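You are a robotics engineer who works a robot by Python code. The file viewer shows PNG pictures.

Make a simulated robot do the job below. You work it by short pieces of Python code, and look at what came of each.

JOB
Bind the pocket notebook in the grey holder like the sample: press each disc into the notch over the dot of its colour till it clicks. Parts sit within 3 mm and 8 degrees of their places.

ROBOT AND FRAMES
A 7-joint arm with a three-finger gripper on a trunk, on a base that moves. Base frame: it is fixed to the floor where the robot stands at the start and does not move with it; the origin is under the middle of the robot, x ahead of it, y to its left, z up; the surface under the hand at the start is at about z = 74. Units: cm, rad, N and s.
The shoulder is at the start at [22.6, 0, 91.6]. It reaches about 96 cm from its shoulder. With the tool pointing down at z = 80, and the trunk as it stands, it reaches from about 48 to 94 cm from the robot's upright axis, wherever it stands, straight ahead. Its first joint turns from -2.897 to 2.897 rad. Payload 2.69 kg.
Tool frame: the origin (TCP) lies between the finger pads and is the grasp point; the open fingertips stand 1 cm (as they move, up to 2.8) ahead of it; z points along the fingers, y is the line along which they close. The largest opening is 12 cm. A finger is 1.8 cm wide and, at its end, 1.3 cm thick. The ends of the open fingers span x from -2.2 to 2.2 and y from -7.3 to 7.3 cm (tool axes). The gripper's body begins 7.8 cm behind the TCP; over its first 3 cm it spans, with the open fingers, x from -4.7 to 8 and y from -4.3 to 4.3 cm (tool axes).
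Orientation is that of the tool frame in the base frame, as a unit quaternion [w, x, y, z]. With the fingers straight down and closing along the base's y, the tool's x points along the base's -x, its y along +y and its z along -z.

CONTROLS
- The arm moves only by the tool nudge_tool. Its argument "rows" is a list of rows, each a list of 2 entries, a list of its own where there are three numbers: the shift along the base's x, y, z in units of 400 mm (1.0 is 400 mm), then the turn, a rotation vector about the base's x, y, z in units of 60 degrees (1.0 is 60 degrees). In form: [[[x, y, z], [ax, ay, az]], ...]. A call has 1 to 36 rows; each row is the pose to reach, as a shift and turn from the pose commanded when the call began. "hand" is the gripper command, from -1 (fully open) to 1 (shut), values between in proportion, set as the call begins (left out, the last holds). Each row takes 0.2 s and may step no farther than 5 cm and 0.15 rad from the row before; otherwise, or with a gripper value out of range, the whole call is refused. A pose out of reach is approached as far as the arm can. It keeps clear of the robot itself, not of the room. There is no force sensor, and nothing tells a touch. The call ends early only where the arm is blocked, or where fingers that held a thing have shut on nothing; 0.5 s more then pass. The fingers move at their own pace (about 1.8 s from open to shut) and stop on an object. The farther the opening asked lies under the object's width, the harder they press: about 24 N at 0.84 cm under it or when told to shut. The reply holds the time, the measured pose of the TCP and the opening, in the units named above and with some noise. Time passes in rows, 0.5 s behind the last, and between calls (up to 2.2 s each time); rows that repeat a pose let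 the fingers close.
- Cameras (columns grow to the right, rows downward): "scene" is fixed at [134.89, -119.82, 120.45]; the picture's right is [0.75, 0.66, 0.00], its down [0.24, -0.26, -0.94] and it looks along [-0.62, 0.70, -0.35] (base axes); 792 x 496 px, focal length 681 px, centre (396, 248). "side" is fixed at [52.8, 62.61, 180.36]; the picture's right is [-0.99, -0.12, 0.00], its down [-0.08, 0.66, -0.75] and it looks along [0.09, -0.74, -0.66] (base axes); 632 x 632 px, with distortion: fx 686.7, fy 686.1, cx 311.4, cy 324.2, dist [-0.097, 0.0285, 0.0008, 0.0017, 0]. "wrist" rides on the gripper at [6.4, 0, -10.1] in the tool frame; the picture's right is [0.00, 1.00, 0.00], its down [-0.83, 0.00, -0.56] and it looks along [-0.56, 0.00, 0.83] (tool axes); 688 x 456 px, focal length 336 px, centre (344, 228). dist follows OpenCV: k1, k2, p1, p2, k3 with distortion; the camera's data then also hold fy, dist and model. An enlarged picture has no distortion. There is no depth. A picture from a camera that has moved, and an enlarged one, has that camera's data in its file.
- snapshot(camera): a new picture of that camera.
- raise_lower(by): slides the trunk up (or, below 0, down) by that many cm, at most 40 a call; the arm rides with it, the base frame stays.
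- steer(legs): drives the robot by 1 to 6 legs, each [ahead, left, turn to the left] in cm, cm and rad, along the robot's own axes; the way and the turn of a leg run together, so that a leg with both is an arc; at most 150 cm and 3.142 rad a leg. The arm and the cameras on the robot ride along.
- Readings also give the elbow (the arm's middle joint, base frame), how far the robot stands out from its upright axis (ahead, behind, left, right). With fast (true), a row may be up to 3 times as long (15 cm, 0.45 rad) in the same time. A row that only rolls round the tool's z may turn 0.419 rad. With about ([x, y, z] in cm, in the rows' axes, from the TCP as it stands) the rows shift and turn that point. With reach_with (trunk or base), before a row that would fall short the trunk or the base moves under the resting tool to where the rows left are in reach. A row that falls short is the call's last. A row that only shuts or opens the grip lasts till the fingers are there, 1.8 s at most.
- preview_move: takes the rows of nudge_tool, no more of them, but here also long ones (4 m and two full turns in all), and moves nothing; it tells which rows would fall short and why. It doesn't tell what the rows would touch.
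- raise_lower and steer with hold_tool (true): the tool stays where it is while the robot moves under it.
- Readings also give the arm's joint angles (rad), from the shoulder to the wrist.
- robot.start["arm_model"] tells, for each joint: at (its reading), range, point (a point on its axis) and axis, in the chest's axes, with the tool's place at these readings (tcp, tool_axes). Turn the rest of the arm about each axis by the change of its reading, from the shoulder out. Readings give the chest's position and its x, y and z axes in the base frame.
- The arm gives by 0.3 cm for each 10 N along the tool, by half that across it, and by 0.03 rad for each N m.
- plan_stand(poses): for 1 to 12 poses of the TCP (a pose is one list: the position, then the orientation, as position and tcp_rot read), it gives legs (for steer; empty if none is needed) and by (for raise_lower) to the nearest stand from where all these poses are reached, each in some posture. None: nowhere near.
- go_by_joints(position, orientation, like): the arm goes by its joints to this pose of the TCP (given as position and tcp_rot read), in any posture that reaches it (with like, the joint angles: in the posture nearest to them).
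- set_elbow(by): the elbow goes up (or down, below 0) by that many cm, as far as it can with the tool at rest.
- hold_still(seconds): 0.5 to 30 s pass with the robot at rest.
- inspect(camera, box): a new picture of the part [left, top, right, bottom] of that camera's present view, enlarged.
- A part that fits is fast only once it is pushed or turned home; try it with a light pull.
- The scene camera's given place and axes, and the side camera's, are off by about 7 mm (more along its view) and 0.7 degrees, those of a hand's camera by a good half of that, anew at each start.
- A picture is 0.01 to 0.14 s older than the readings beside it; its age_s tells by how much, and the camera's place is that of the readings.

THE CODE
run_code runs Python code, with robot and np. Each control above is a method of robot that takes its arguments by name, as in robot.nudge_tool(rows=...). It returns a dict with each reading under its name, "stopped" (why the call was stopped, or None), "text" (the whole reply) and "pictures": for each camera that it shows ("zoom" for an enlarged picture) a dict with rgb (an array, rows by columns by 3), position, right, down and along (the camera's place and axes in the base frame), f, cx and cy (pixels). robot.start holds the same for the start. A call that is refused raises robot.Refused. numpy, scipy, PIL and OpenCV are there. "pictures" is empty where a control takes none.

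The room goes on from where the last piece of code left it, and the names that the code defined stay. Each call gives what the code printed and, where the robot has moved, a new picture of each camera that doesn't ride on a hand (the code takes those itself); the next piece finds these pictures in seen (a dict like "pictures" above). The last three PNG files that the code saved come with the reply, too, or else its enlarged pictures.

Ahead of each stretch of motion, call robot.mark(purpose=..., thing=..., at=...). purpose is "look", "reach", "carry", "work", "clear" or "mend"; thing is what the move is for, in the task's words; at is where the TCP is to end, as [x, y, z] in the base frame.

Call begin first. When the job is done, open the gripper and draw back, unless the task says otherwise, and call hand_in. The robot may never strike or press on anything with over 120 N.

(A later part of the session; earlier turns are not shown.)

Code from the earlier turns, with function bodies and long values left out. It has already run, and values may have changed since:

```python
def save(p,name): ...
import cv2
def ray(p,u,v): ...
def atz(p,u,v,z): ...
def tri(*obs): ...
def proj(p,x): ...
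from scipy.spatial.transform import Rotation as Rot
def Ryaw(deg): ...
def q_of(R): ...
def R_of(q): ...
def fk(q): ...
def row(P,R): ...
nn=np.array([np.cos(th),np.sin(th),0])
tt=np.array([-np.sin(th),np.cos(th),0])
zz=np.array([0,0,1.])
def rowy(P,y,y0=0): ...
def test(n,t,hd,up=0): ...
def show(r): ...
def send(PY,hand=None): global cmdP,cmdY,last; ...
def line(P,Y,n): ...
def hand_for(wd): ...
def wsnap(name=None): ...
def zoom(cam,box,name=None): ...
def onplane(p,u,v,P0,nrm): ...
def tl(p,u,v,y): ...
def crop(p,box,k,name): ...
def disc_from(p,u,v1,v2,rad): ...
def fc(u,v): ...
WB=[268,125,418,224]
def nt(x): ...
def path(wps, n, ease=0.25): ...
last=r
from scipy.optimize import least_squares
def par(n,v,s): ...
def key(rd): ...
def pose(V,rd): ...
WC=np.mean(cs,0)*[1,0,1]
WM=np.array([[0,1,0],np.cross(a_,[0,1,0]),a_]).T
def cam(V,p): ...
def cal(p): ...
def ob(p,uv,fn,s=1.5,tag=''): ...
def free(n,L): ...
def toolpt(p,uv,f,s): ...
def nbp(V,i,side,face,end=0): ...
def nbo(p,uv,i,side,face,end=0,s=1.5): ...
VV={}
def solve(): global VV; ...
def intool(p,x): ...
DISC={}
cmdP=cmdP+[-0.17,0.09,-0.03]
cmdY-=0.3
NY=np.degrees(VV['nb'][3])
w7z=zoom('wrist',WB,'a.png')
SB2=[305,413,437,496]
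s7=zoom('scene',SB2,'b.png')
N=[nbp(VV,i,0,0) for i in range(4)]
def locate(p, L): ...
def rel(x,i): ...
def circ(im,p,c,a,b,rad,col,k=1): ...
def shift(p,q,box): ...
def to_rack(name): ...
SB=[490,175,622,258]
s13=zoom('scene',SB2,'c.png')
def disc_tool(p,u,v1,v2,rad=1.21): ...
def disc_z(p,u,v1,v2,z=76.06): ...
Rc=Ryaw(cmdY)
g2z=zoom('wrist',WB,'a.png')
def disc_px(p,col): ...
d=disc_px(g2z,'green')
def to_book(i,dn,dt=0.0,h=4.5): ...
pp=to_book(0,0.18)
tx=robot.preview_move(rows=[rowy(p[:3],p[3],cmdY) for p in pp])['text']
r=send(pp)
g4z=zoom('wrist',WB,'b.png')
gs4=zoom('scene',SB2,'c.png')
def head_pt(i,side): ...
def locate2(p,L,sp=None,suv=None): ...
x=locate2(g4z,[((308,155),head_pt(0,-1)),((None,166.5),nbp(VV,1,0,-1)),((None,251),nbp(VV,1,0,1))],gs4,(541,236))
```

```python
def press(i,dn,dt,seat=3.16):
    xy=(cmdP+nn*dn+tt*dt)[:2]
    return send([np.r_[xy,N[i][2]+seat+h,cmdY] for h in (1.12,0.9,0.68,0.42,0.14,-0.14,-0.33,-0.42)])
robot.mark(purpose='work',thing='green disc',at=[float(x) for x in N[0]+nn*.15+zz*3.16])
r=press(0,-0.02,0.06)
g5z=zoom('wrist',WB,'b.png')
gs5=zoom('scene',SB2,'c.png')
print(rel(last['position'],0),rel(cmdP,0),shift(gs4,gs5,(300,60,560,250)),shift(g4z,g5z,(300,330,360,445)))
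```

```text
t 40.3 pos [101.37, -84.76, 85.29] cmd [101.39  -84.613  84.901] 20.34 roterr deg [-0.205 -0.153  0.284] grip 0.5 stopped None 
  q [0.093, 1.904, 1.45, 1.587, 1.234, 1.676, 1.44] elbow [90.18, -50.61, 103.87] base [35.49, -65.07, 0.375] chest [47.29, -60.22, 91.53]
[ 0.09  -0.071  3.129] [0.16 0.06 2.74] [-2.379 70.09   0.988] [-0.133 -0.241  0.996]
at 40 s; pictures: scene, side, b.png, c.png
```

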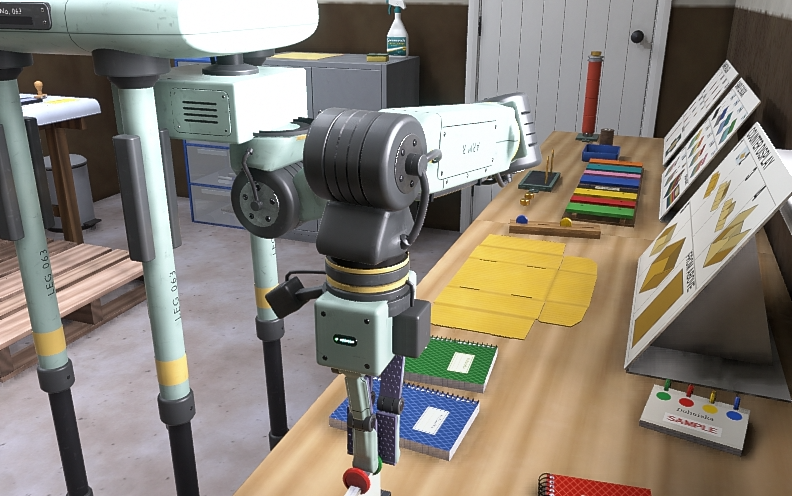

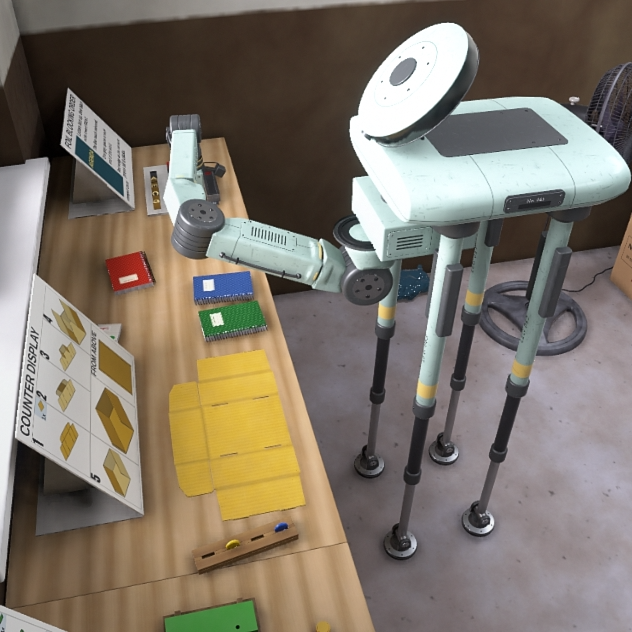

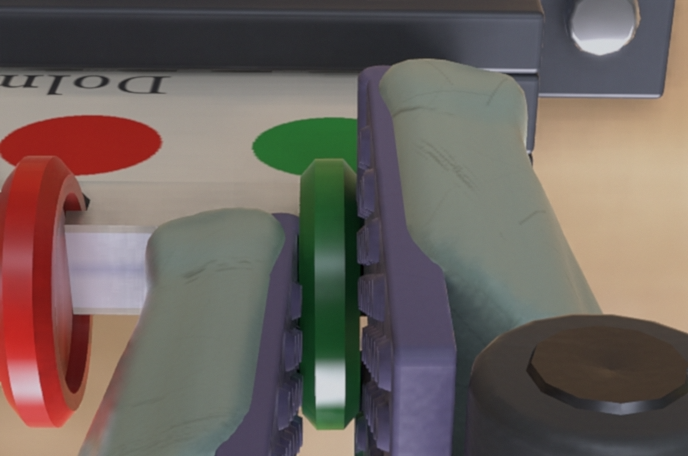

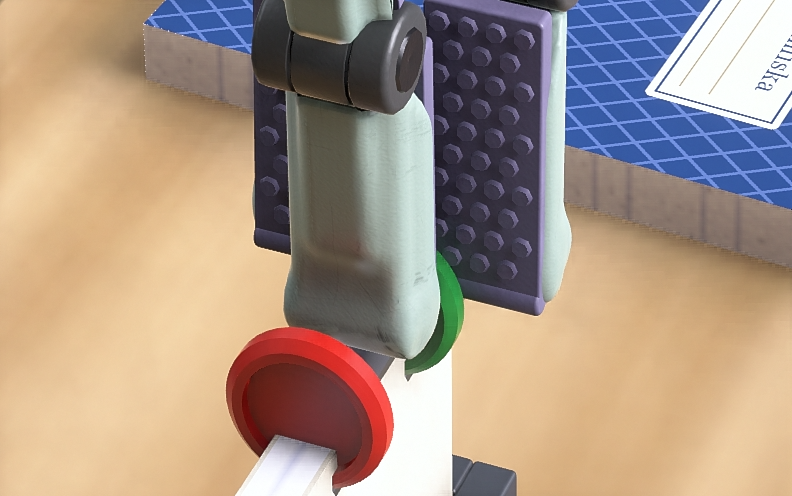

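```python
r=send(line(np.r_[cmdP[:2],N[0][2]+3.38],cmdY,3))
g6z=zoom('wrist',WB,'a.png')
gs6=zoom('scene',SB2,'b.png')
print('hand',shift(gs5,gs6,(300,100,560,290)),'red in scene',shift(gs5,gs6,(230,370,395,480)),'red in wrist',shift(g5z,g6z,(20,110,140,330)),'dot',shift(g5z,g6z,(240,105,300,200)))
```

```text
t 41.1 pos [101.51, -84.53, 85.44] cmd [101.39  -84.613  85.541] 20.34 roterr deg [-0.113 -0.02   0.284] grip 0.5 stopped None 
  q [0.087, 1.908, 1.447, 1.587, 1.229, 1.679, 1.44] elbow [90.03, -50.54, 103.48] base [35.49, -65.07, 0.375] chest [47.33, -60.23, 91.51]
hand [ 5.294 -5.605  0.992] red in scene [ 5.106 -7.369  0.995] red in wrist [-0.533  0.629  0.991] dot [-2.661 -0.383  0.996]
at 41 s; pictures: scene, side, a.png, b.png
```

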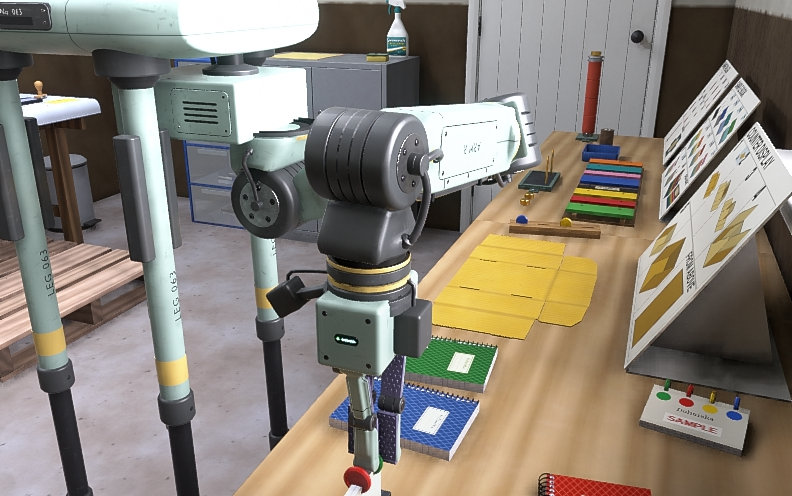

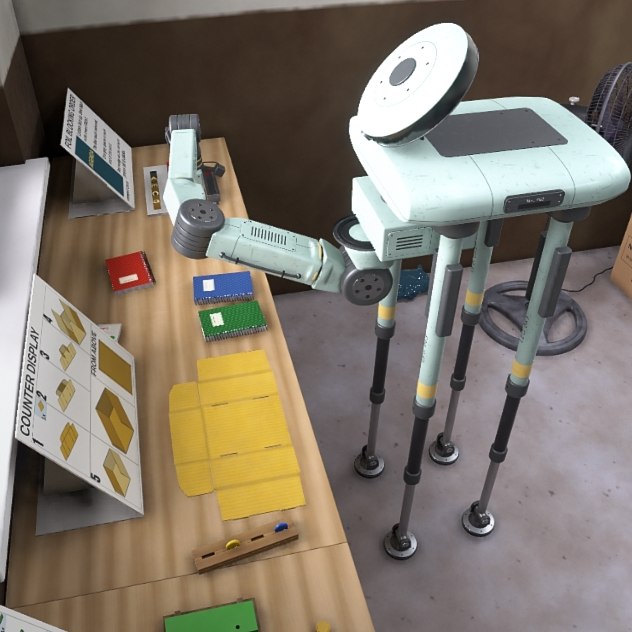

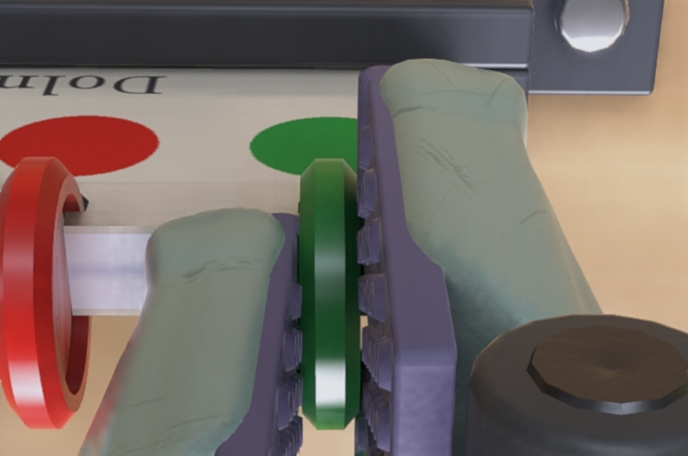

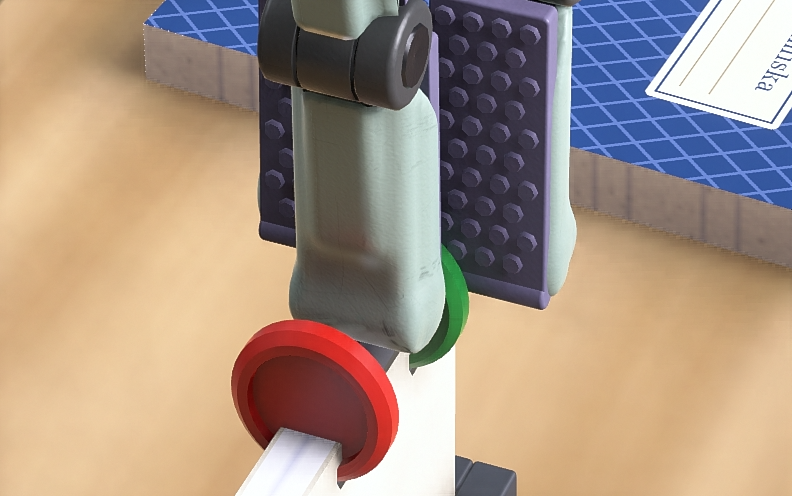

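```python
def release(i,name):
    r=send(line(np.r_[cmdP[:2],N[i][2]+3.14],cmdY,1))
    robot.mark(purpose='clear',thing=name+' disc',at=[float(x) for x in cmdP+zz*3])
    return send([np.r_[cmdP,cmdY]],hand=hand_for(1.35))
r=release(0,'green')
g7z=zoom('wrist',WB,'a.png')
assert r['grip_width']>1.1
OFF=np.array([-0.036,-0.078,0])
for k in('yellow','blue'): DISC[k+'c']=DISC[k]+OFF-zz*0.3
pp=to_rack('yellowc')
tx=robot.preview_move(rows=[rowy(p[:3],p[3],cmdY) for p in pp])['text'];print(tx)
assert tx.startswith('every')
robot.mark(purpose='reach',thing='yellow disc',at=[float(x) for x in DISC['yellow']+zz*2.78])
r=send(pp)
y1z=zoom('wrist',[268,105,418,204],'b.png')
s14=zoom('scene',SB2,'c.png')
```

```text
t 41.7 pos [101.41, -84.73, 85.36] cmd [101.39  -84.613  85.301] 20.34 roterr deg [-0.133  0.093  0.172] grip 0.5 stopped None 
  q [0.091, 1.906, 1.449, 1.587, 1.23, 1.679, 1.44] elbow [90.04, -50.64, 104.0] base [35.49, -65.07, 0.375] chest [47.31, -60.23, 91.52]
t 42.3 pos [101.41, -84.72, 85.36] cmd [101.39  -84.613  85.301] 20.34 roterr deg [-0.133  0.093  0.172] grip 1.28 stopped None 
  q [0.091, 1.906, 1.449, 1.587, 1.23, 1.679, 1.44] elbow [89.94, -50.38, 104.04] base [35.49, -65.07, 0.375] chest [47.32, -60.22, 91.51]
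max step 4.171601221599574 0.13036317245697968
every row is in reach
t 49.1 pos [73.71, 1.95, 80.9] cmd [73.789  2.141 80.96 ] 209.77 roterr deg [-0.059  0.221 -0.112] grip 1.28 stopped None 
  q [-1.557, 1.812, 1.545, 1.251, 1.351, 1.674, 0.143] elbow [47.52, -22.63, 100.44] base [35.49, -65.07, 0.375] chest [47.32, -60.22, 91.47]
at 49 s; pictures: scene, side, a.png, b.png, c.png
```

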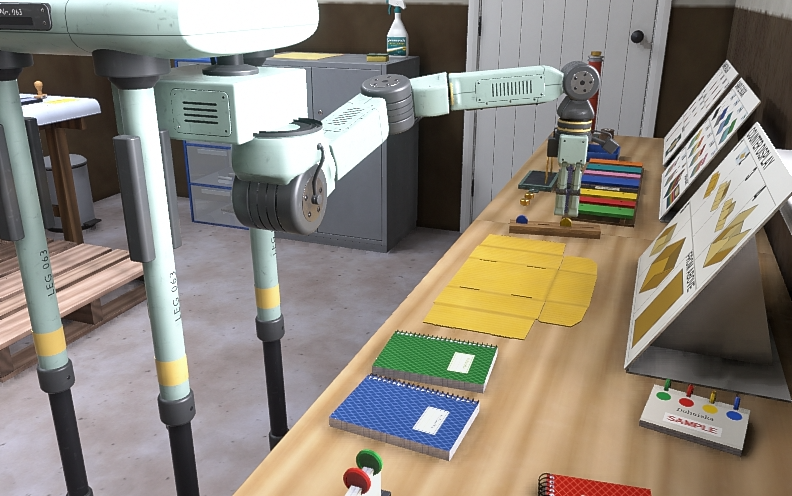

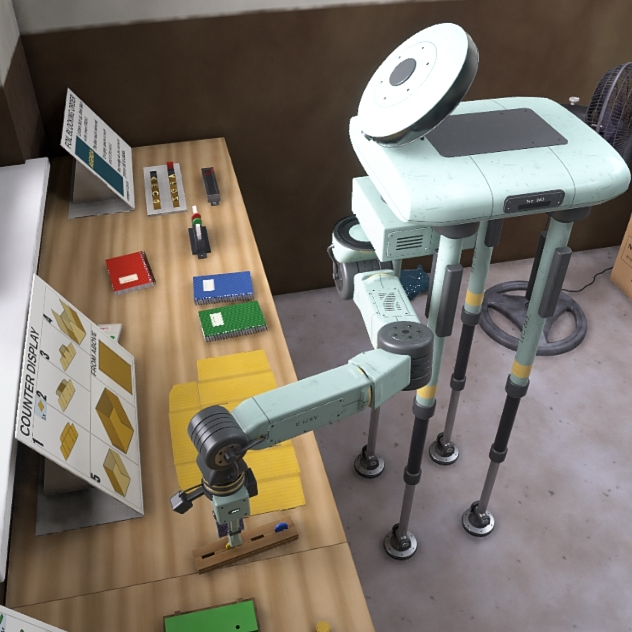

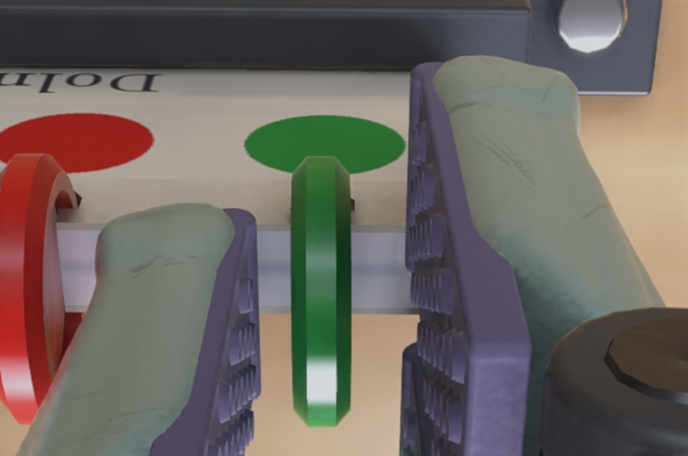

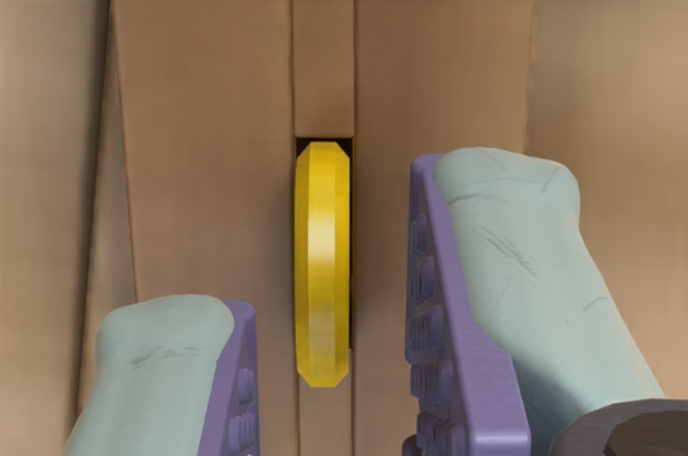

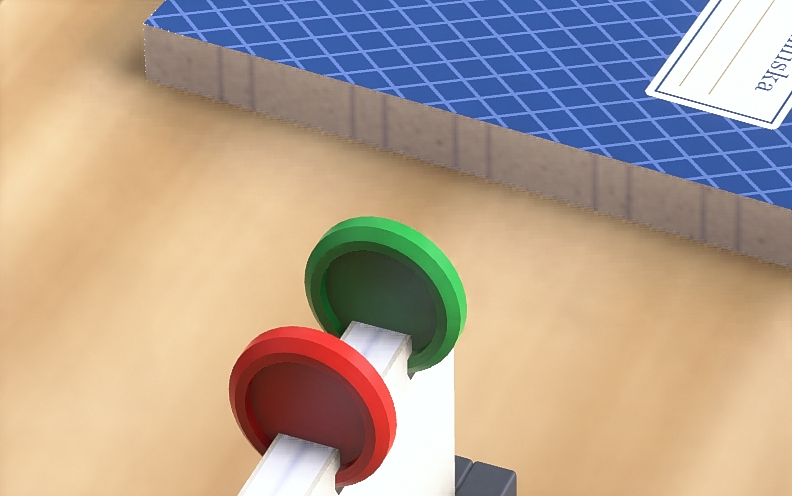

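```python
a=disc_tool(y1z,322.5,141.5,387);b=intool(y1z,disc_z(y1z,322.5,141.5,387));print(a,b,'nb shift',shift(s13,s14,(230,370,395,480)))
e=b-[0.06,0,2.76];print(e)
assert abs(e[0])<.5 and abs(e[1])<.25
r=send(line(cmdP+Ryaw(cmdY)@e,cmdY,4))
y2z=zoom('wrist',WB,'a.png')
ys2=zoom('scene',SB);crop(ys2,(360,190,560,350),4,'b.png')
```

```text
[ 0.332 -0.081  4.921] [ 0.367 -0.079  4.839] nb shift [ 1.852 -1.489  0.994]
[ 0.307 -0.079  2.079]
t 50.4 pos [73.91, 2.16, 78.85] cmd [74.016  2.362 78.882] 209.77 roterr deg [ 0.052  0.251 -0.112] grip 1.28 stopped None 
  q [-1.552, 1.785, 1.566, 1.26, 1.37, 1.644, 0.138] elbow [47.52, -22.45, 99.12] base [35.49, -65.07, 0.375] chest [47.32, -60.23, 91.47]
at 50 s; pictures: scene, side, a.png, b.png
```

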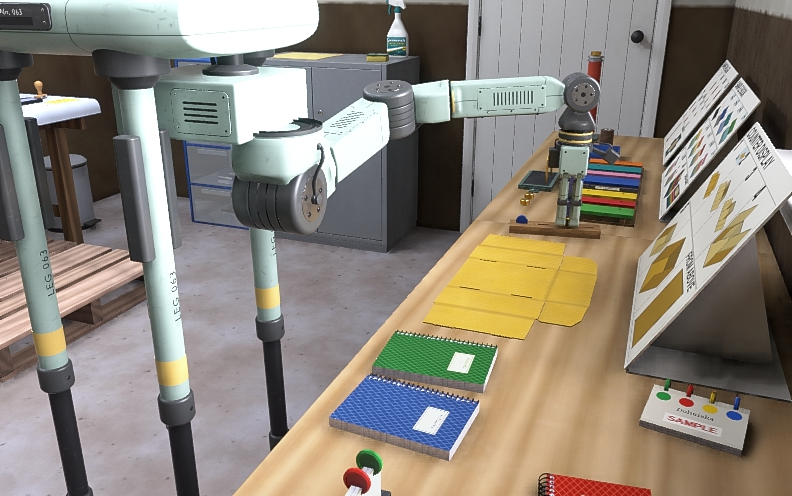

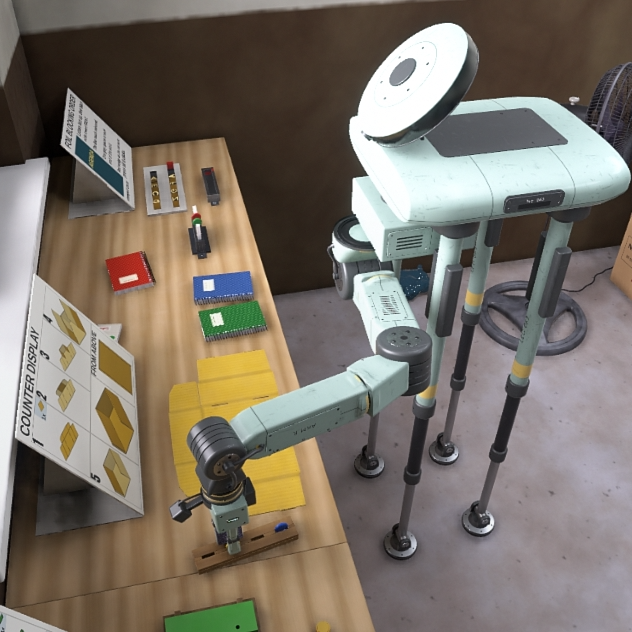

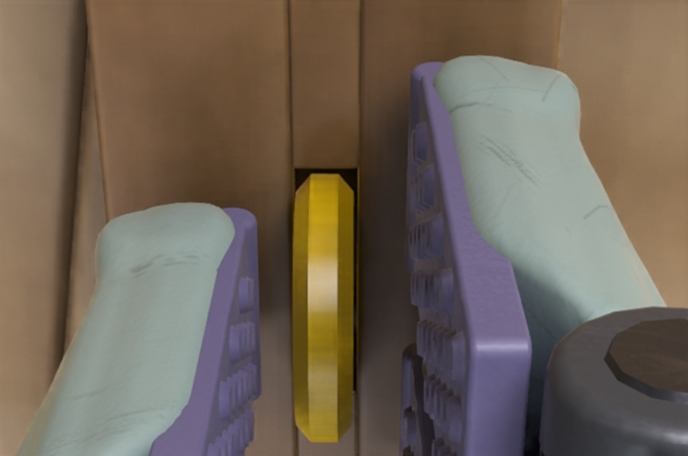

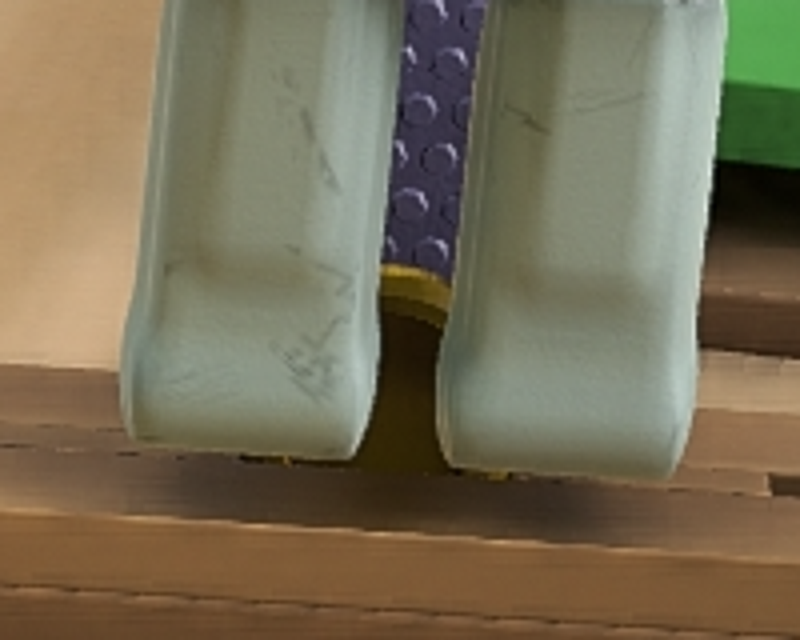

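```python
r=send([np.r_[cmdP,cmdY]],hand=1)
y3z=zoom('wrist',WB,'a.png')
d=disc_px(y3z,'yellow');print(d)
assert 0.4<r['grip_width']<0.65
xd=0.06-(d[2]-432)*0.0105;print('disc x',xd); assert abs(xd)<.25
pp=to_book(2,xd+0.07,0.05,4.55)
tx=robot.preview_move(rows=[rowy(p[:3],p[3],cmdY) for p in pp])['text'];print(tx)
assert tx.startswith('every')
robot.mark(purpose='carry',thing='yellow disc',at=[float(x) for x in pp[-1][:3]])
r=send(pp)
y4z=zoom('wrist',WB,'b.png')
ys4=zoom('scene',SB2,'c.png')
```

```text
t 51.1 pos [73.97, 2.12, 78.95] cmd [74.016  2.362 78.882] 209.77 roterr deg [ 0.052  0.251 -0.112] grip 0.52 stopped None 
  q [-1.552, 1.785, 1.566, 1.26, 1.37, 1.644, 0.138] elbow [47.52, -22.45, 99.12] base [35.49, -65.07, 0.375] chest [47.32, -60.23, 91.47]
(np.float64(329.60000000000036), np.int64(176), np.int64(444))
disc x -0.066
max step 4.021007092732492 0.12687076555274865
every row is in reach
t 58.2 pos [103.0, -89.63, 86.61] cmd [103.015 -89.45   86.711] 20.34 roterr deg [ 0.246 -0.072 -0.054] grip 0.52 stopped None 
  q [0.258, 1.895, 1.463, 1.391, 1.269, 1.735, 1.47] elbow [90.68, -56.27, 103.57] base [35.49, -65.07, 0.375] chest [47.32, -60.23, 91.54]
at 58 s; pictures: scene, side, a.png, b.png, c.png
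```

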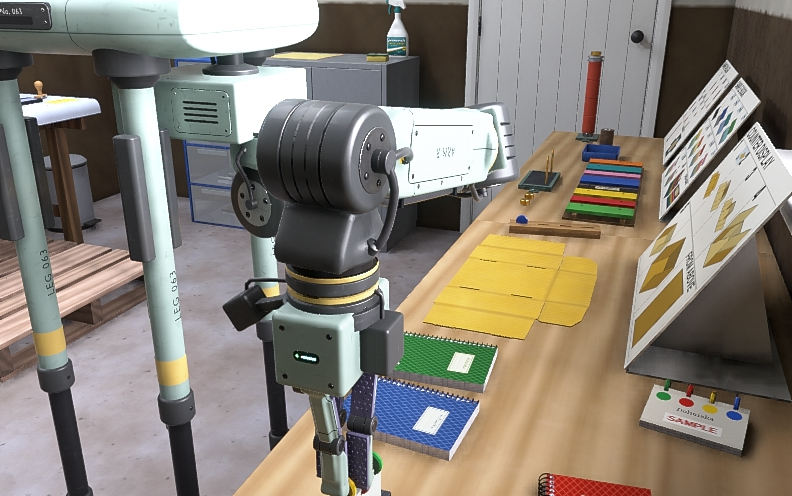

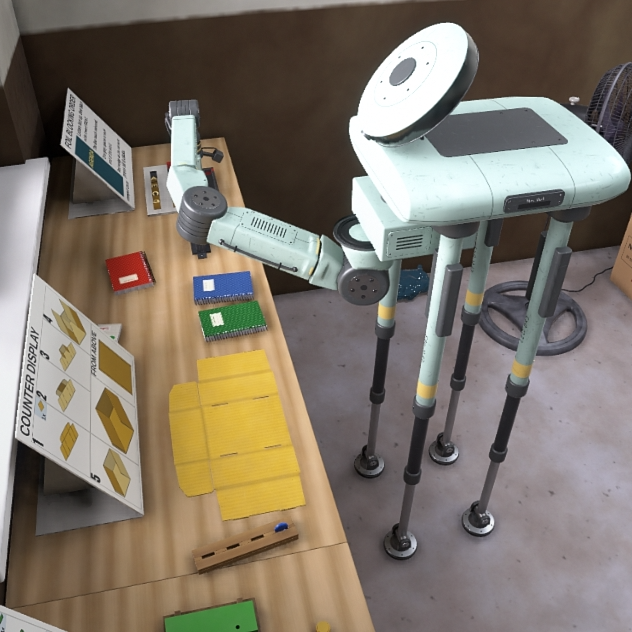

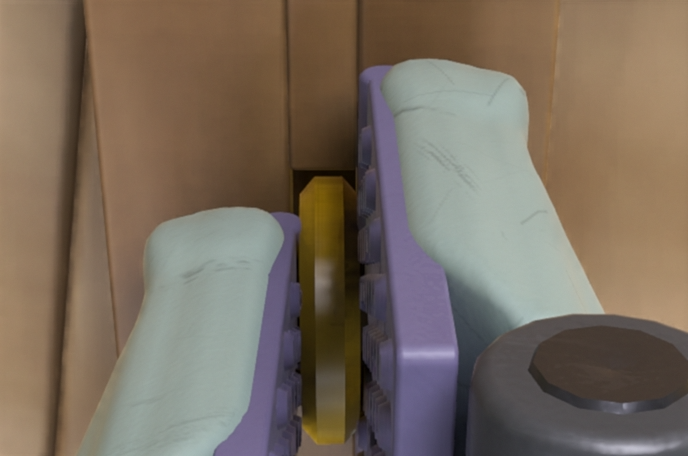

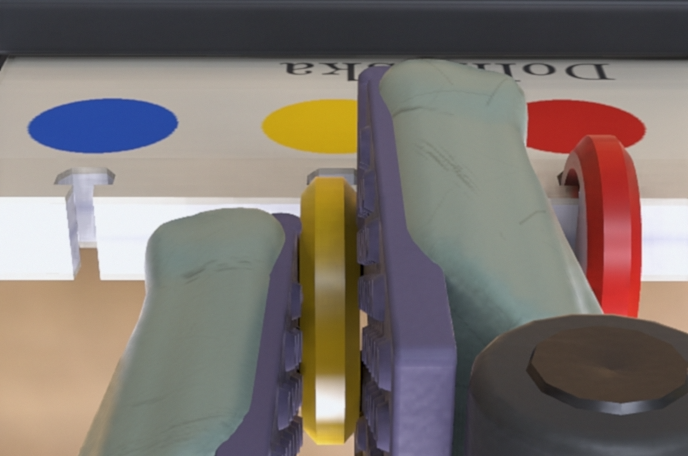

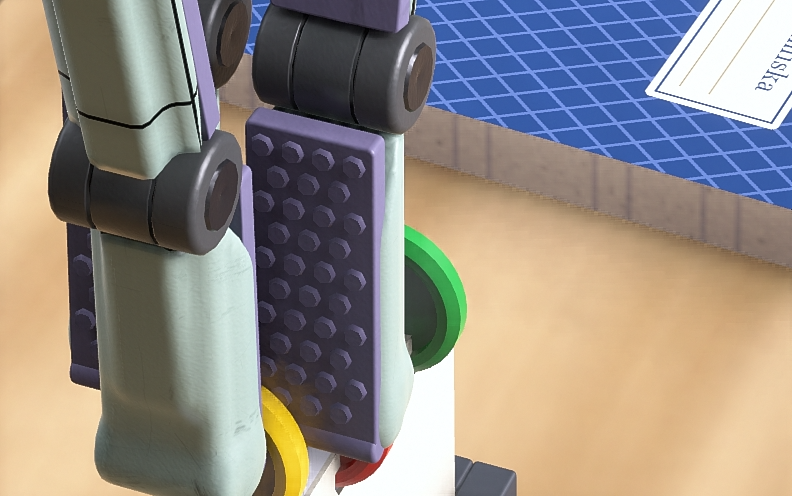

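```python
x=locate2(y4z,[((306,182),head_pt(2,-1)),((65,196),nbp(VV,3,-1,-1)),((93,196),nbp(VV,3,1,-1)),((72,279.5),nbp(VV,3,-1,1)),((99,280),nbp(VV,3,1,1)),((None,197.5),nbp(VV,0.6,0,-1)),((None,281),nbp(VV,0.6,0,1))],ys4,(377,453))
print(rel(x,2),rel(last['position'],2),rel(cmdP,2),'notch in tool',R_of(last['tcp_rot']).T@(N[2]-x))
```

```text
res [-0.724  0.558 -0.494  0.394 -0.894  0.481  1.151 -0.728  0.859 -1.155  0.887 -0.563  0.112  0.59 ]
[-0.222 -0.07   4.562] [-0.073 -0.113  4.449] [0.004 0.05  4.55 ] notch in tool [-0.209  0.055  4.563]
at 58 s; pictures: none, as the robot has not moved
```

```python
robot.mark(purpose='work',thing='yellow disc',at=[float(x) for x in N[2]-nn*.05+zz*3.2])
r=press(2,0.14,0.045,3.2)
y5z=zoom('wrist',WB,'b.png')
ys5=zoom('scene',SB2,'c.png')
print(rel(last['position'],2),rel(cmdP,2),shift(ys4,ys5,(110,120,380,380)),shift(y4z,y5z,(300,330,360,452)))
```

```text
t 60.1 pos [103.03, -89.53, 85.27] cmd [103.131 -89.359  84.941] 20.34 roterr deg [ 0.133 -0.093 -0.054] grip 0.52 stopped None 
  q [0.251, 1.878, 1.473, 1.405, 1.279, 1.716, 1.468] elbow [90.85, -56.07, 102.81] base [35.48, -65.07, 0.375] chest [47.28, -60.22, 91.55]
[-0.01  -0.03   3.109] [0.144 0.095 2.78 ] [17.686 89.101  0.956] [-0.189 -0.413  0.992]
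at 60 s; pictures: scene, side, b.png, c.png
```

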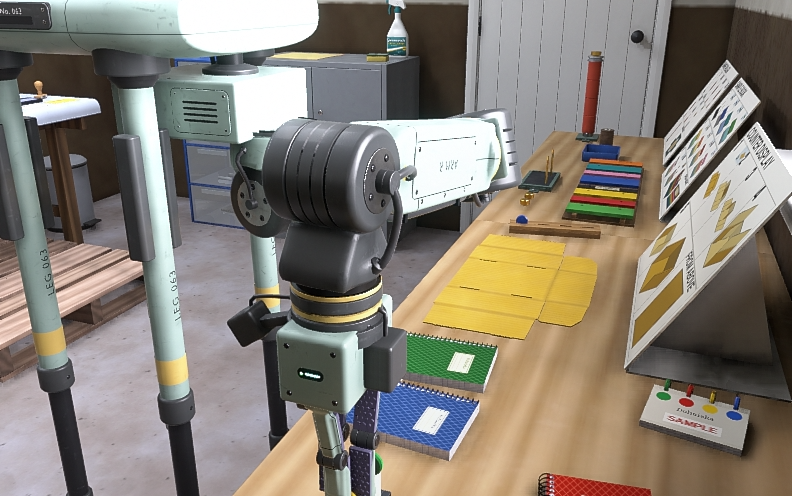

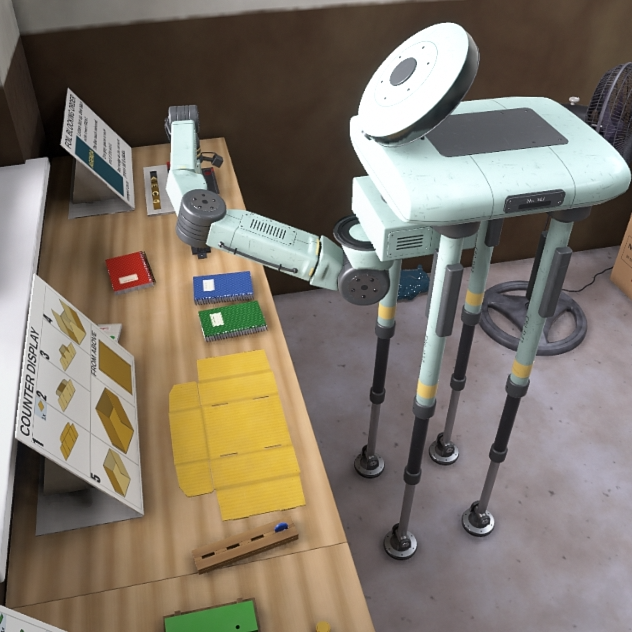

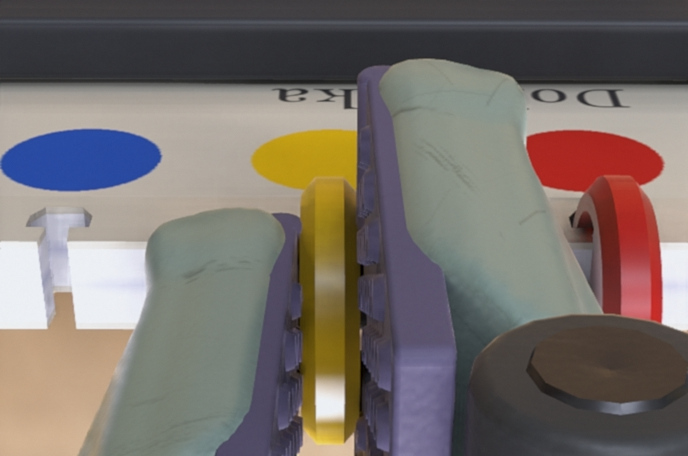

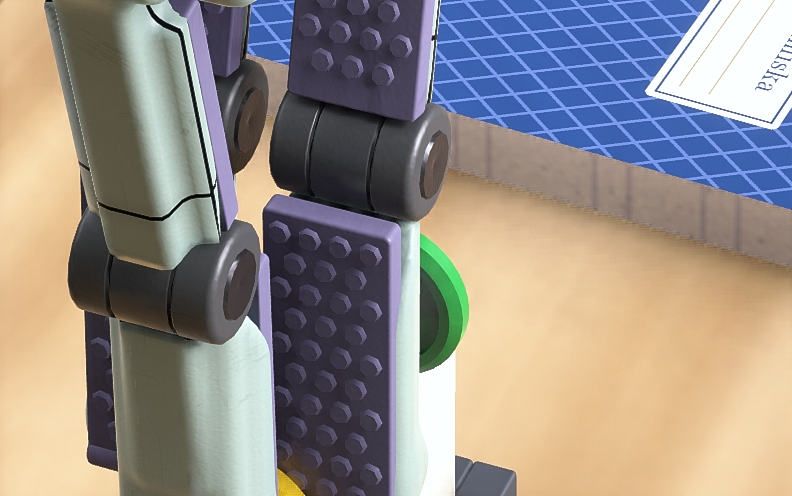

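```python
r=send(line(np.r_[cmdP[:2],N[2][2]+3.42],cmdY,3))
y6z=zoom('wrist',WB,'a.png')
ys6=zoom('scene',SB2,'b.png')
print('hand',shift(ys5,ys6,(130,200,400,450)),'green in scene',shift(ys5,ys6,(428,240,475,375)),'red in wrist',shift(y5z,y6z,(560,120,680,300)),'notch',shift(y5z,y6z,(15,195,110,335)))
```

```text
t 60.8 pos [103.07, -89.5, 85.28] cmd [103.131 -89.359  85.581] 20.34 roterr deg [ 0.185  0.266 -0.054] grip 0.52 stopped None 
  q [0.251, 1.878, 1.471, 1.403, 1.278, 1.717, 1.468] elbow [90.85, -56.07, 102.81] base [35.49, -65.07, 0.375] chest [47.33, -60.24, 91.52]
hand [1.63  0.017 0.99 ] green in scene [ 1.567 -0.438  0.991] red in wrist [-0.173  0.819  0.997] notch [-0.157  1.246  0.996]
at 61 s; pictures: scene, side, a.png, b.png
```

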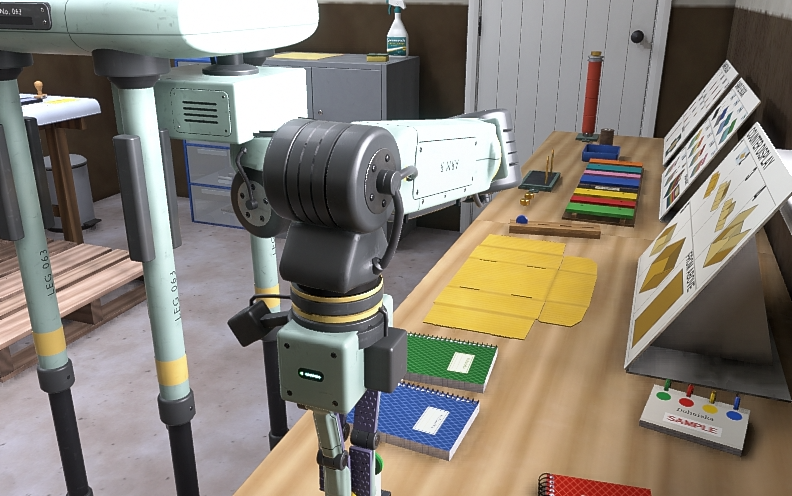

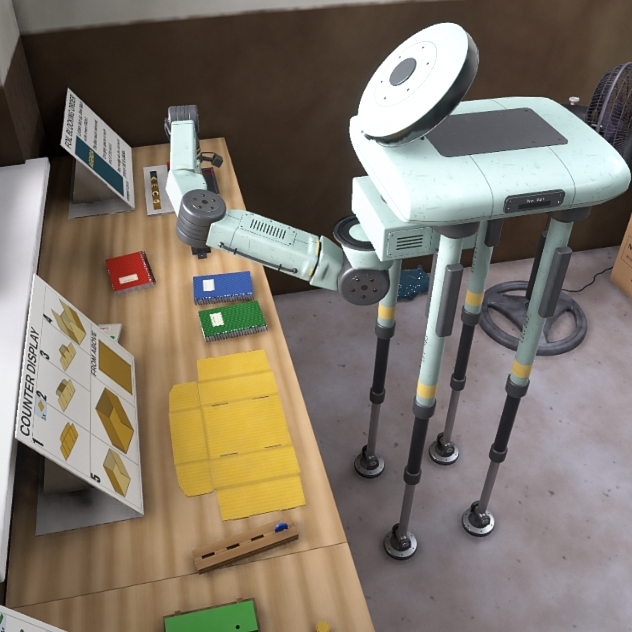

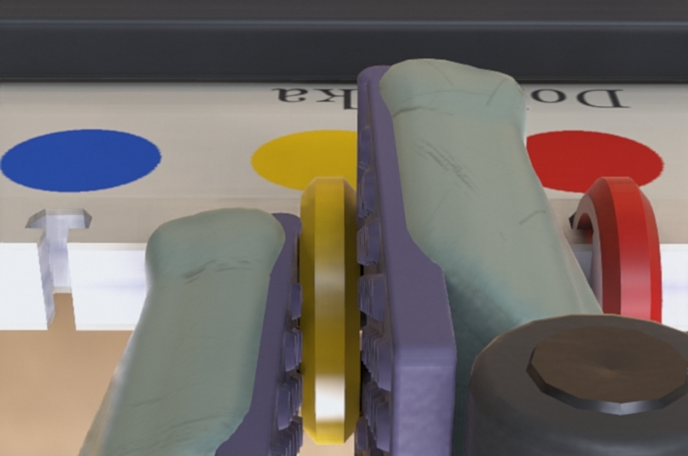

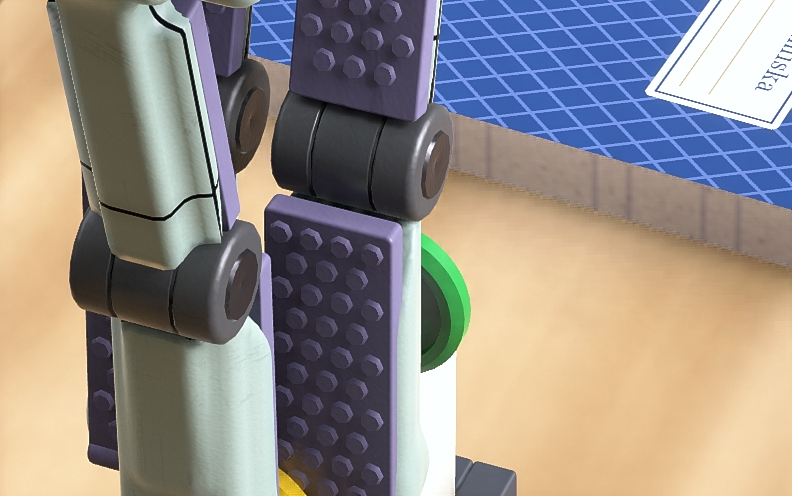

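```python
r=send(line(cmdP+zz*0.15-nn*0.07,cmdY,1))
y7z=zoom('wrist',WB,'a.png')
ys7=zoom('scene',SB2,'b.png')
print('hand',shift(ys5,ys7,(130,200,400,450)),'green in scene',shift(ys5,ys7,(428,240,475,375)),'red in wrist',shift(y5z,y7z,(560,120,680,300)),'notch',shift(y5z,y7z,(15,195,110,335)))
```

```text
t 61.2 pos [103.1, -89.36, 85.58] cmd [103.065 -89.383  85.731] 20.34 roterr deg [0.032 0.471 0.059] grip 0.52 stopped None 
  q [0.251, 1.88, 1.47, 1.4, 1.276, 1.719, 1.471] elbow [90.85, -56.07, 102.81] base [35.49, -65.07, 0.375] chest [47.32, -60.23, 91.53]
hand [ 5.563 -5.538  0.982] green in scene [ 4.913 -3.99   0.996] red in wrist [-0.317 -0.672  0.992] notch [-0.866  1.619  0.992]
at 61 s; pictures: scene, side, a.png, b.png
```

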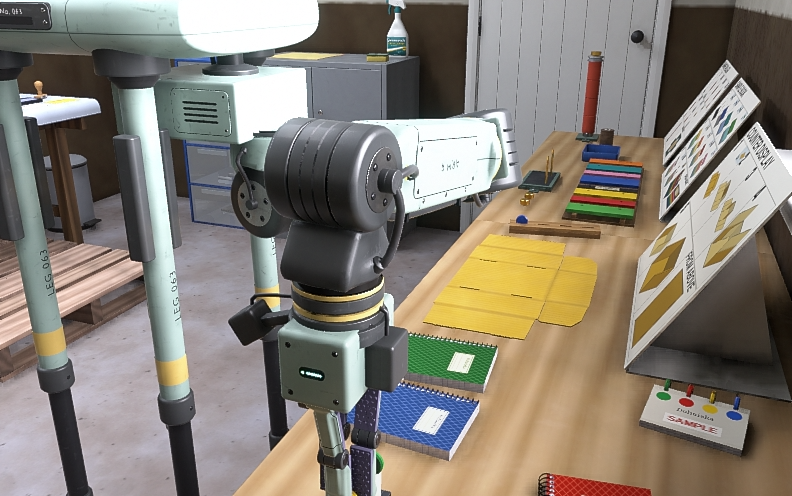

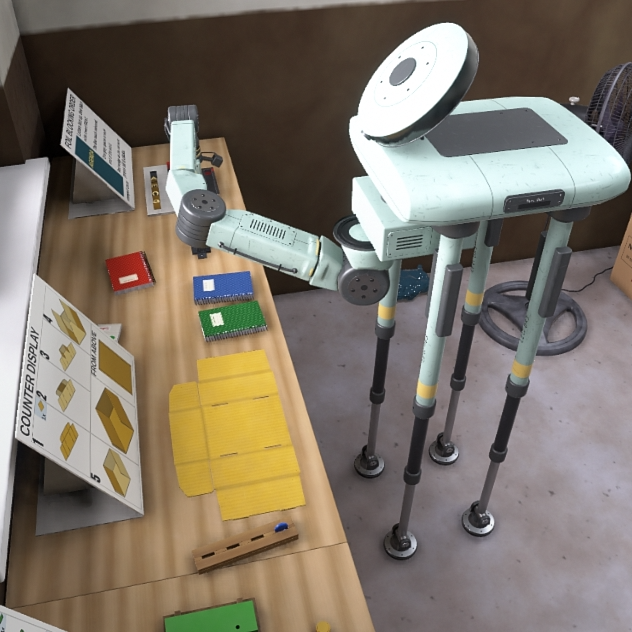

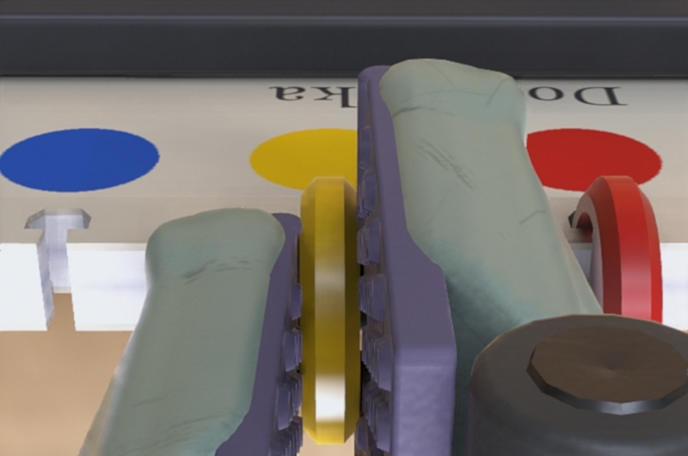

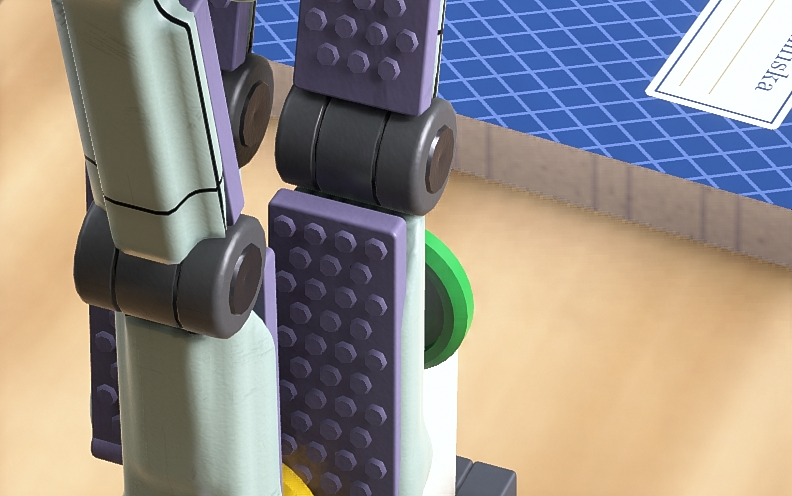

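```python
r=release(2,'yellow')
y8z=zoom('wrist',WB,'a.png')
assert r['grip_width']>1.1
DISC['bluec']=DISC['blue']+[0.05,0.04,-0.3]
pp=to_rack('bluec')
tx=robot.preview_move(rows=[rowy(p[:3],p[3],cmdY) for p in pp])['text'];print(tx)
assert tx.startswith('every')
robot.mark(purpose='reach',thing='blue disc',at=[float(x) for x in DISC['blue']+zz*2.78])
r=send(pp)
b1z=zoom('wrist',[268,105,418,204],'b.png')
s15=zoom('scene',SB2,'c.png')
```

```text
t 61.7 pos [102.97, -89.47, 85.42] cmd [103.065 -89.383  85.301] 20.34 roterr deg [0.052 0.359 0.059] grip 0.52 stopped None 
  q [0.255, 1.878, 1.473, 1.398, 1.278, 1.719, 1.47] elbow [91.01, -55.98, 102.75] base [35.49, -65.07, 0.375] chest [47.31, -60.23, 91.55]
t 62.5 pos [103.31, -89.44, 85.37] cmd [103.065 -89.383  85.301] 20.34 roterr deg [0.052 0.359 0.059] grip 1.29 stopped None 
  q [0.253, 1.876, 1.473, 1.4, 1.279, 1.717, 1.471] elbow [90.91, -56.14, 102.86] base [35.49, -65.07, 0.375] chest [47.32, -60.23, 91.54]
max step 4.167186579030301 0.1303399607765776
every row is in reach
t 69.3 pos [66.17, -2.19, 81.06] cmd [66.197 -2.108 80.959] 209.77 roterr deg [-0.029  0.111  0.25 ] grip 1.29 stopped None 
  q [-1.808, 1.798, 1.47, 1.527, 1.347, 1.682, 0.103] elbow [39.69, -26.05, 99.75] base [35.49, -65.07, 0.375] chest [47.32, -60.22, 91.51]
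at 69 s; pictures: scene, side, a.png, b.png, c.png
```

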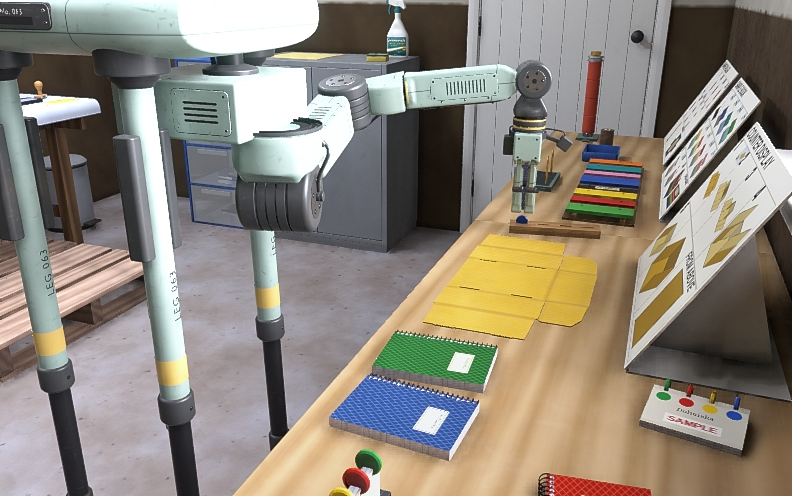

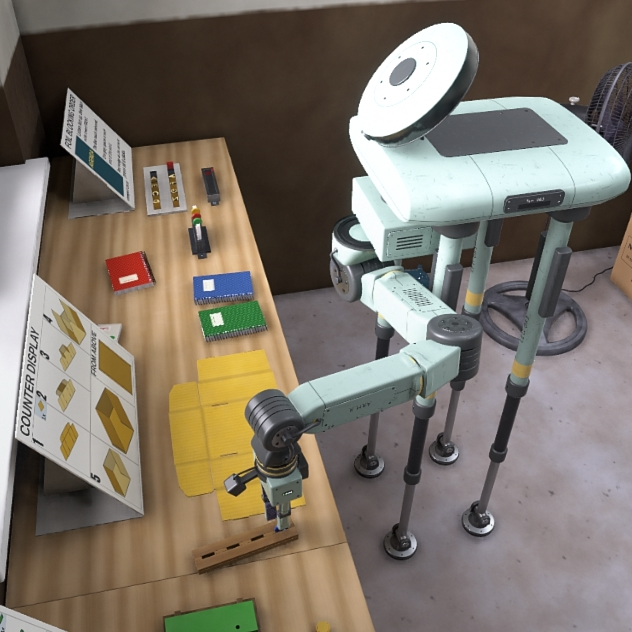

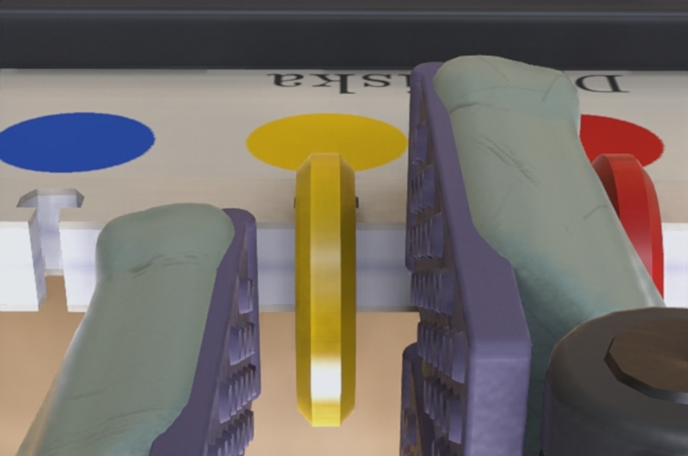

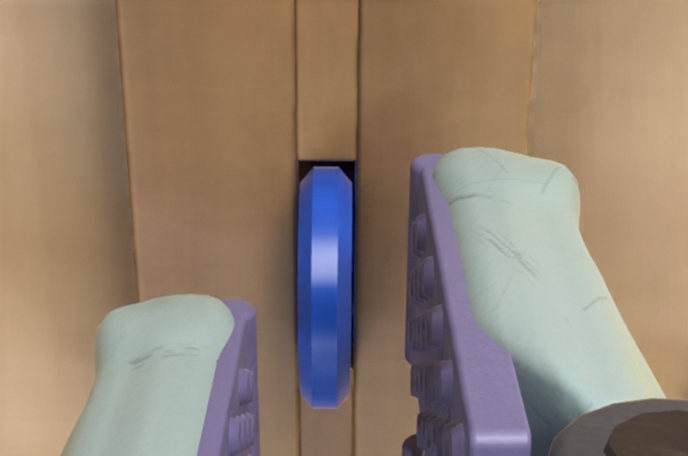

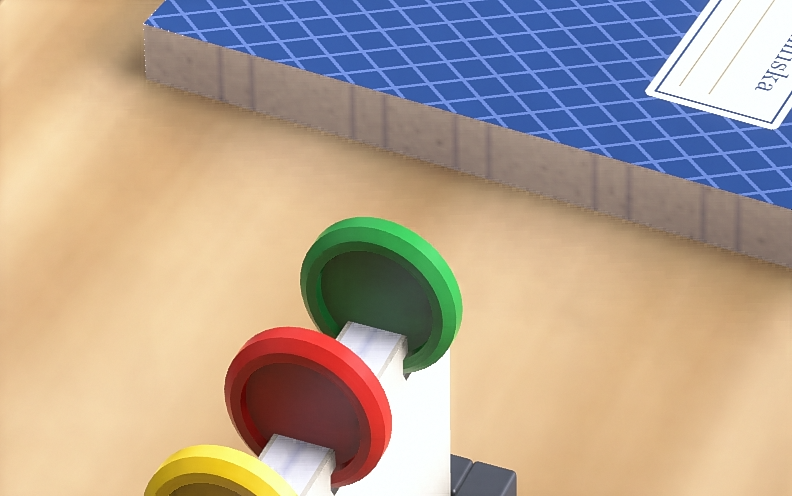

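```python
a=disc_tool(b1z,325.5,166,409);b=intool(b1z,disc_z(b1z,325.5,166,409));print(a,b,'nb shift',shift(s13,s15,(240,340,395,440)))
e=(a+b)/2-[0.06,0,2.76];print(e)
assert abs(e[0])<.5 and abs(e[1])<.25
r=send(line(cmdP+Ryaw(cmdY)@e,cmdY,4))
b2z=zoom('wrist',WB,'a.png')
bs2=zoom('scene',SB);crop(bs2,(95,170,295,330),4,'b.png')
```

```text
[ 0.092 -0.05   4.9  ] [ 0.047 -0.052  5.   ] nb shift [-2.888 -0.904  0.984]
[ 0.01  -0.051  2.19 ]
t 70.5 pos [66.16, -2.22, 78.8] cmd [66.18  -2.059 78.769] 209.77 roterr deg [-0.029  0.111  0.25 ] grip 1.29 stopped None 
  q [-1.812, 1.77, 1.497, 1.546, 1.375, 1.651, 0.098] elbow [39.42, -25.69, 99.07] base [35.49, -65.07, 0.375] chest [47.32, -60.23, 91.51]
at 71 s; pictures: scene, side, a.png, b.png
```

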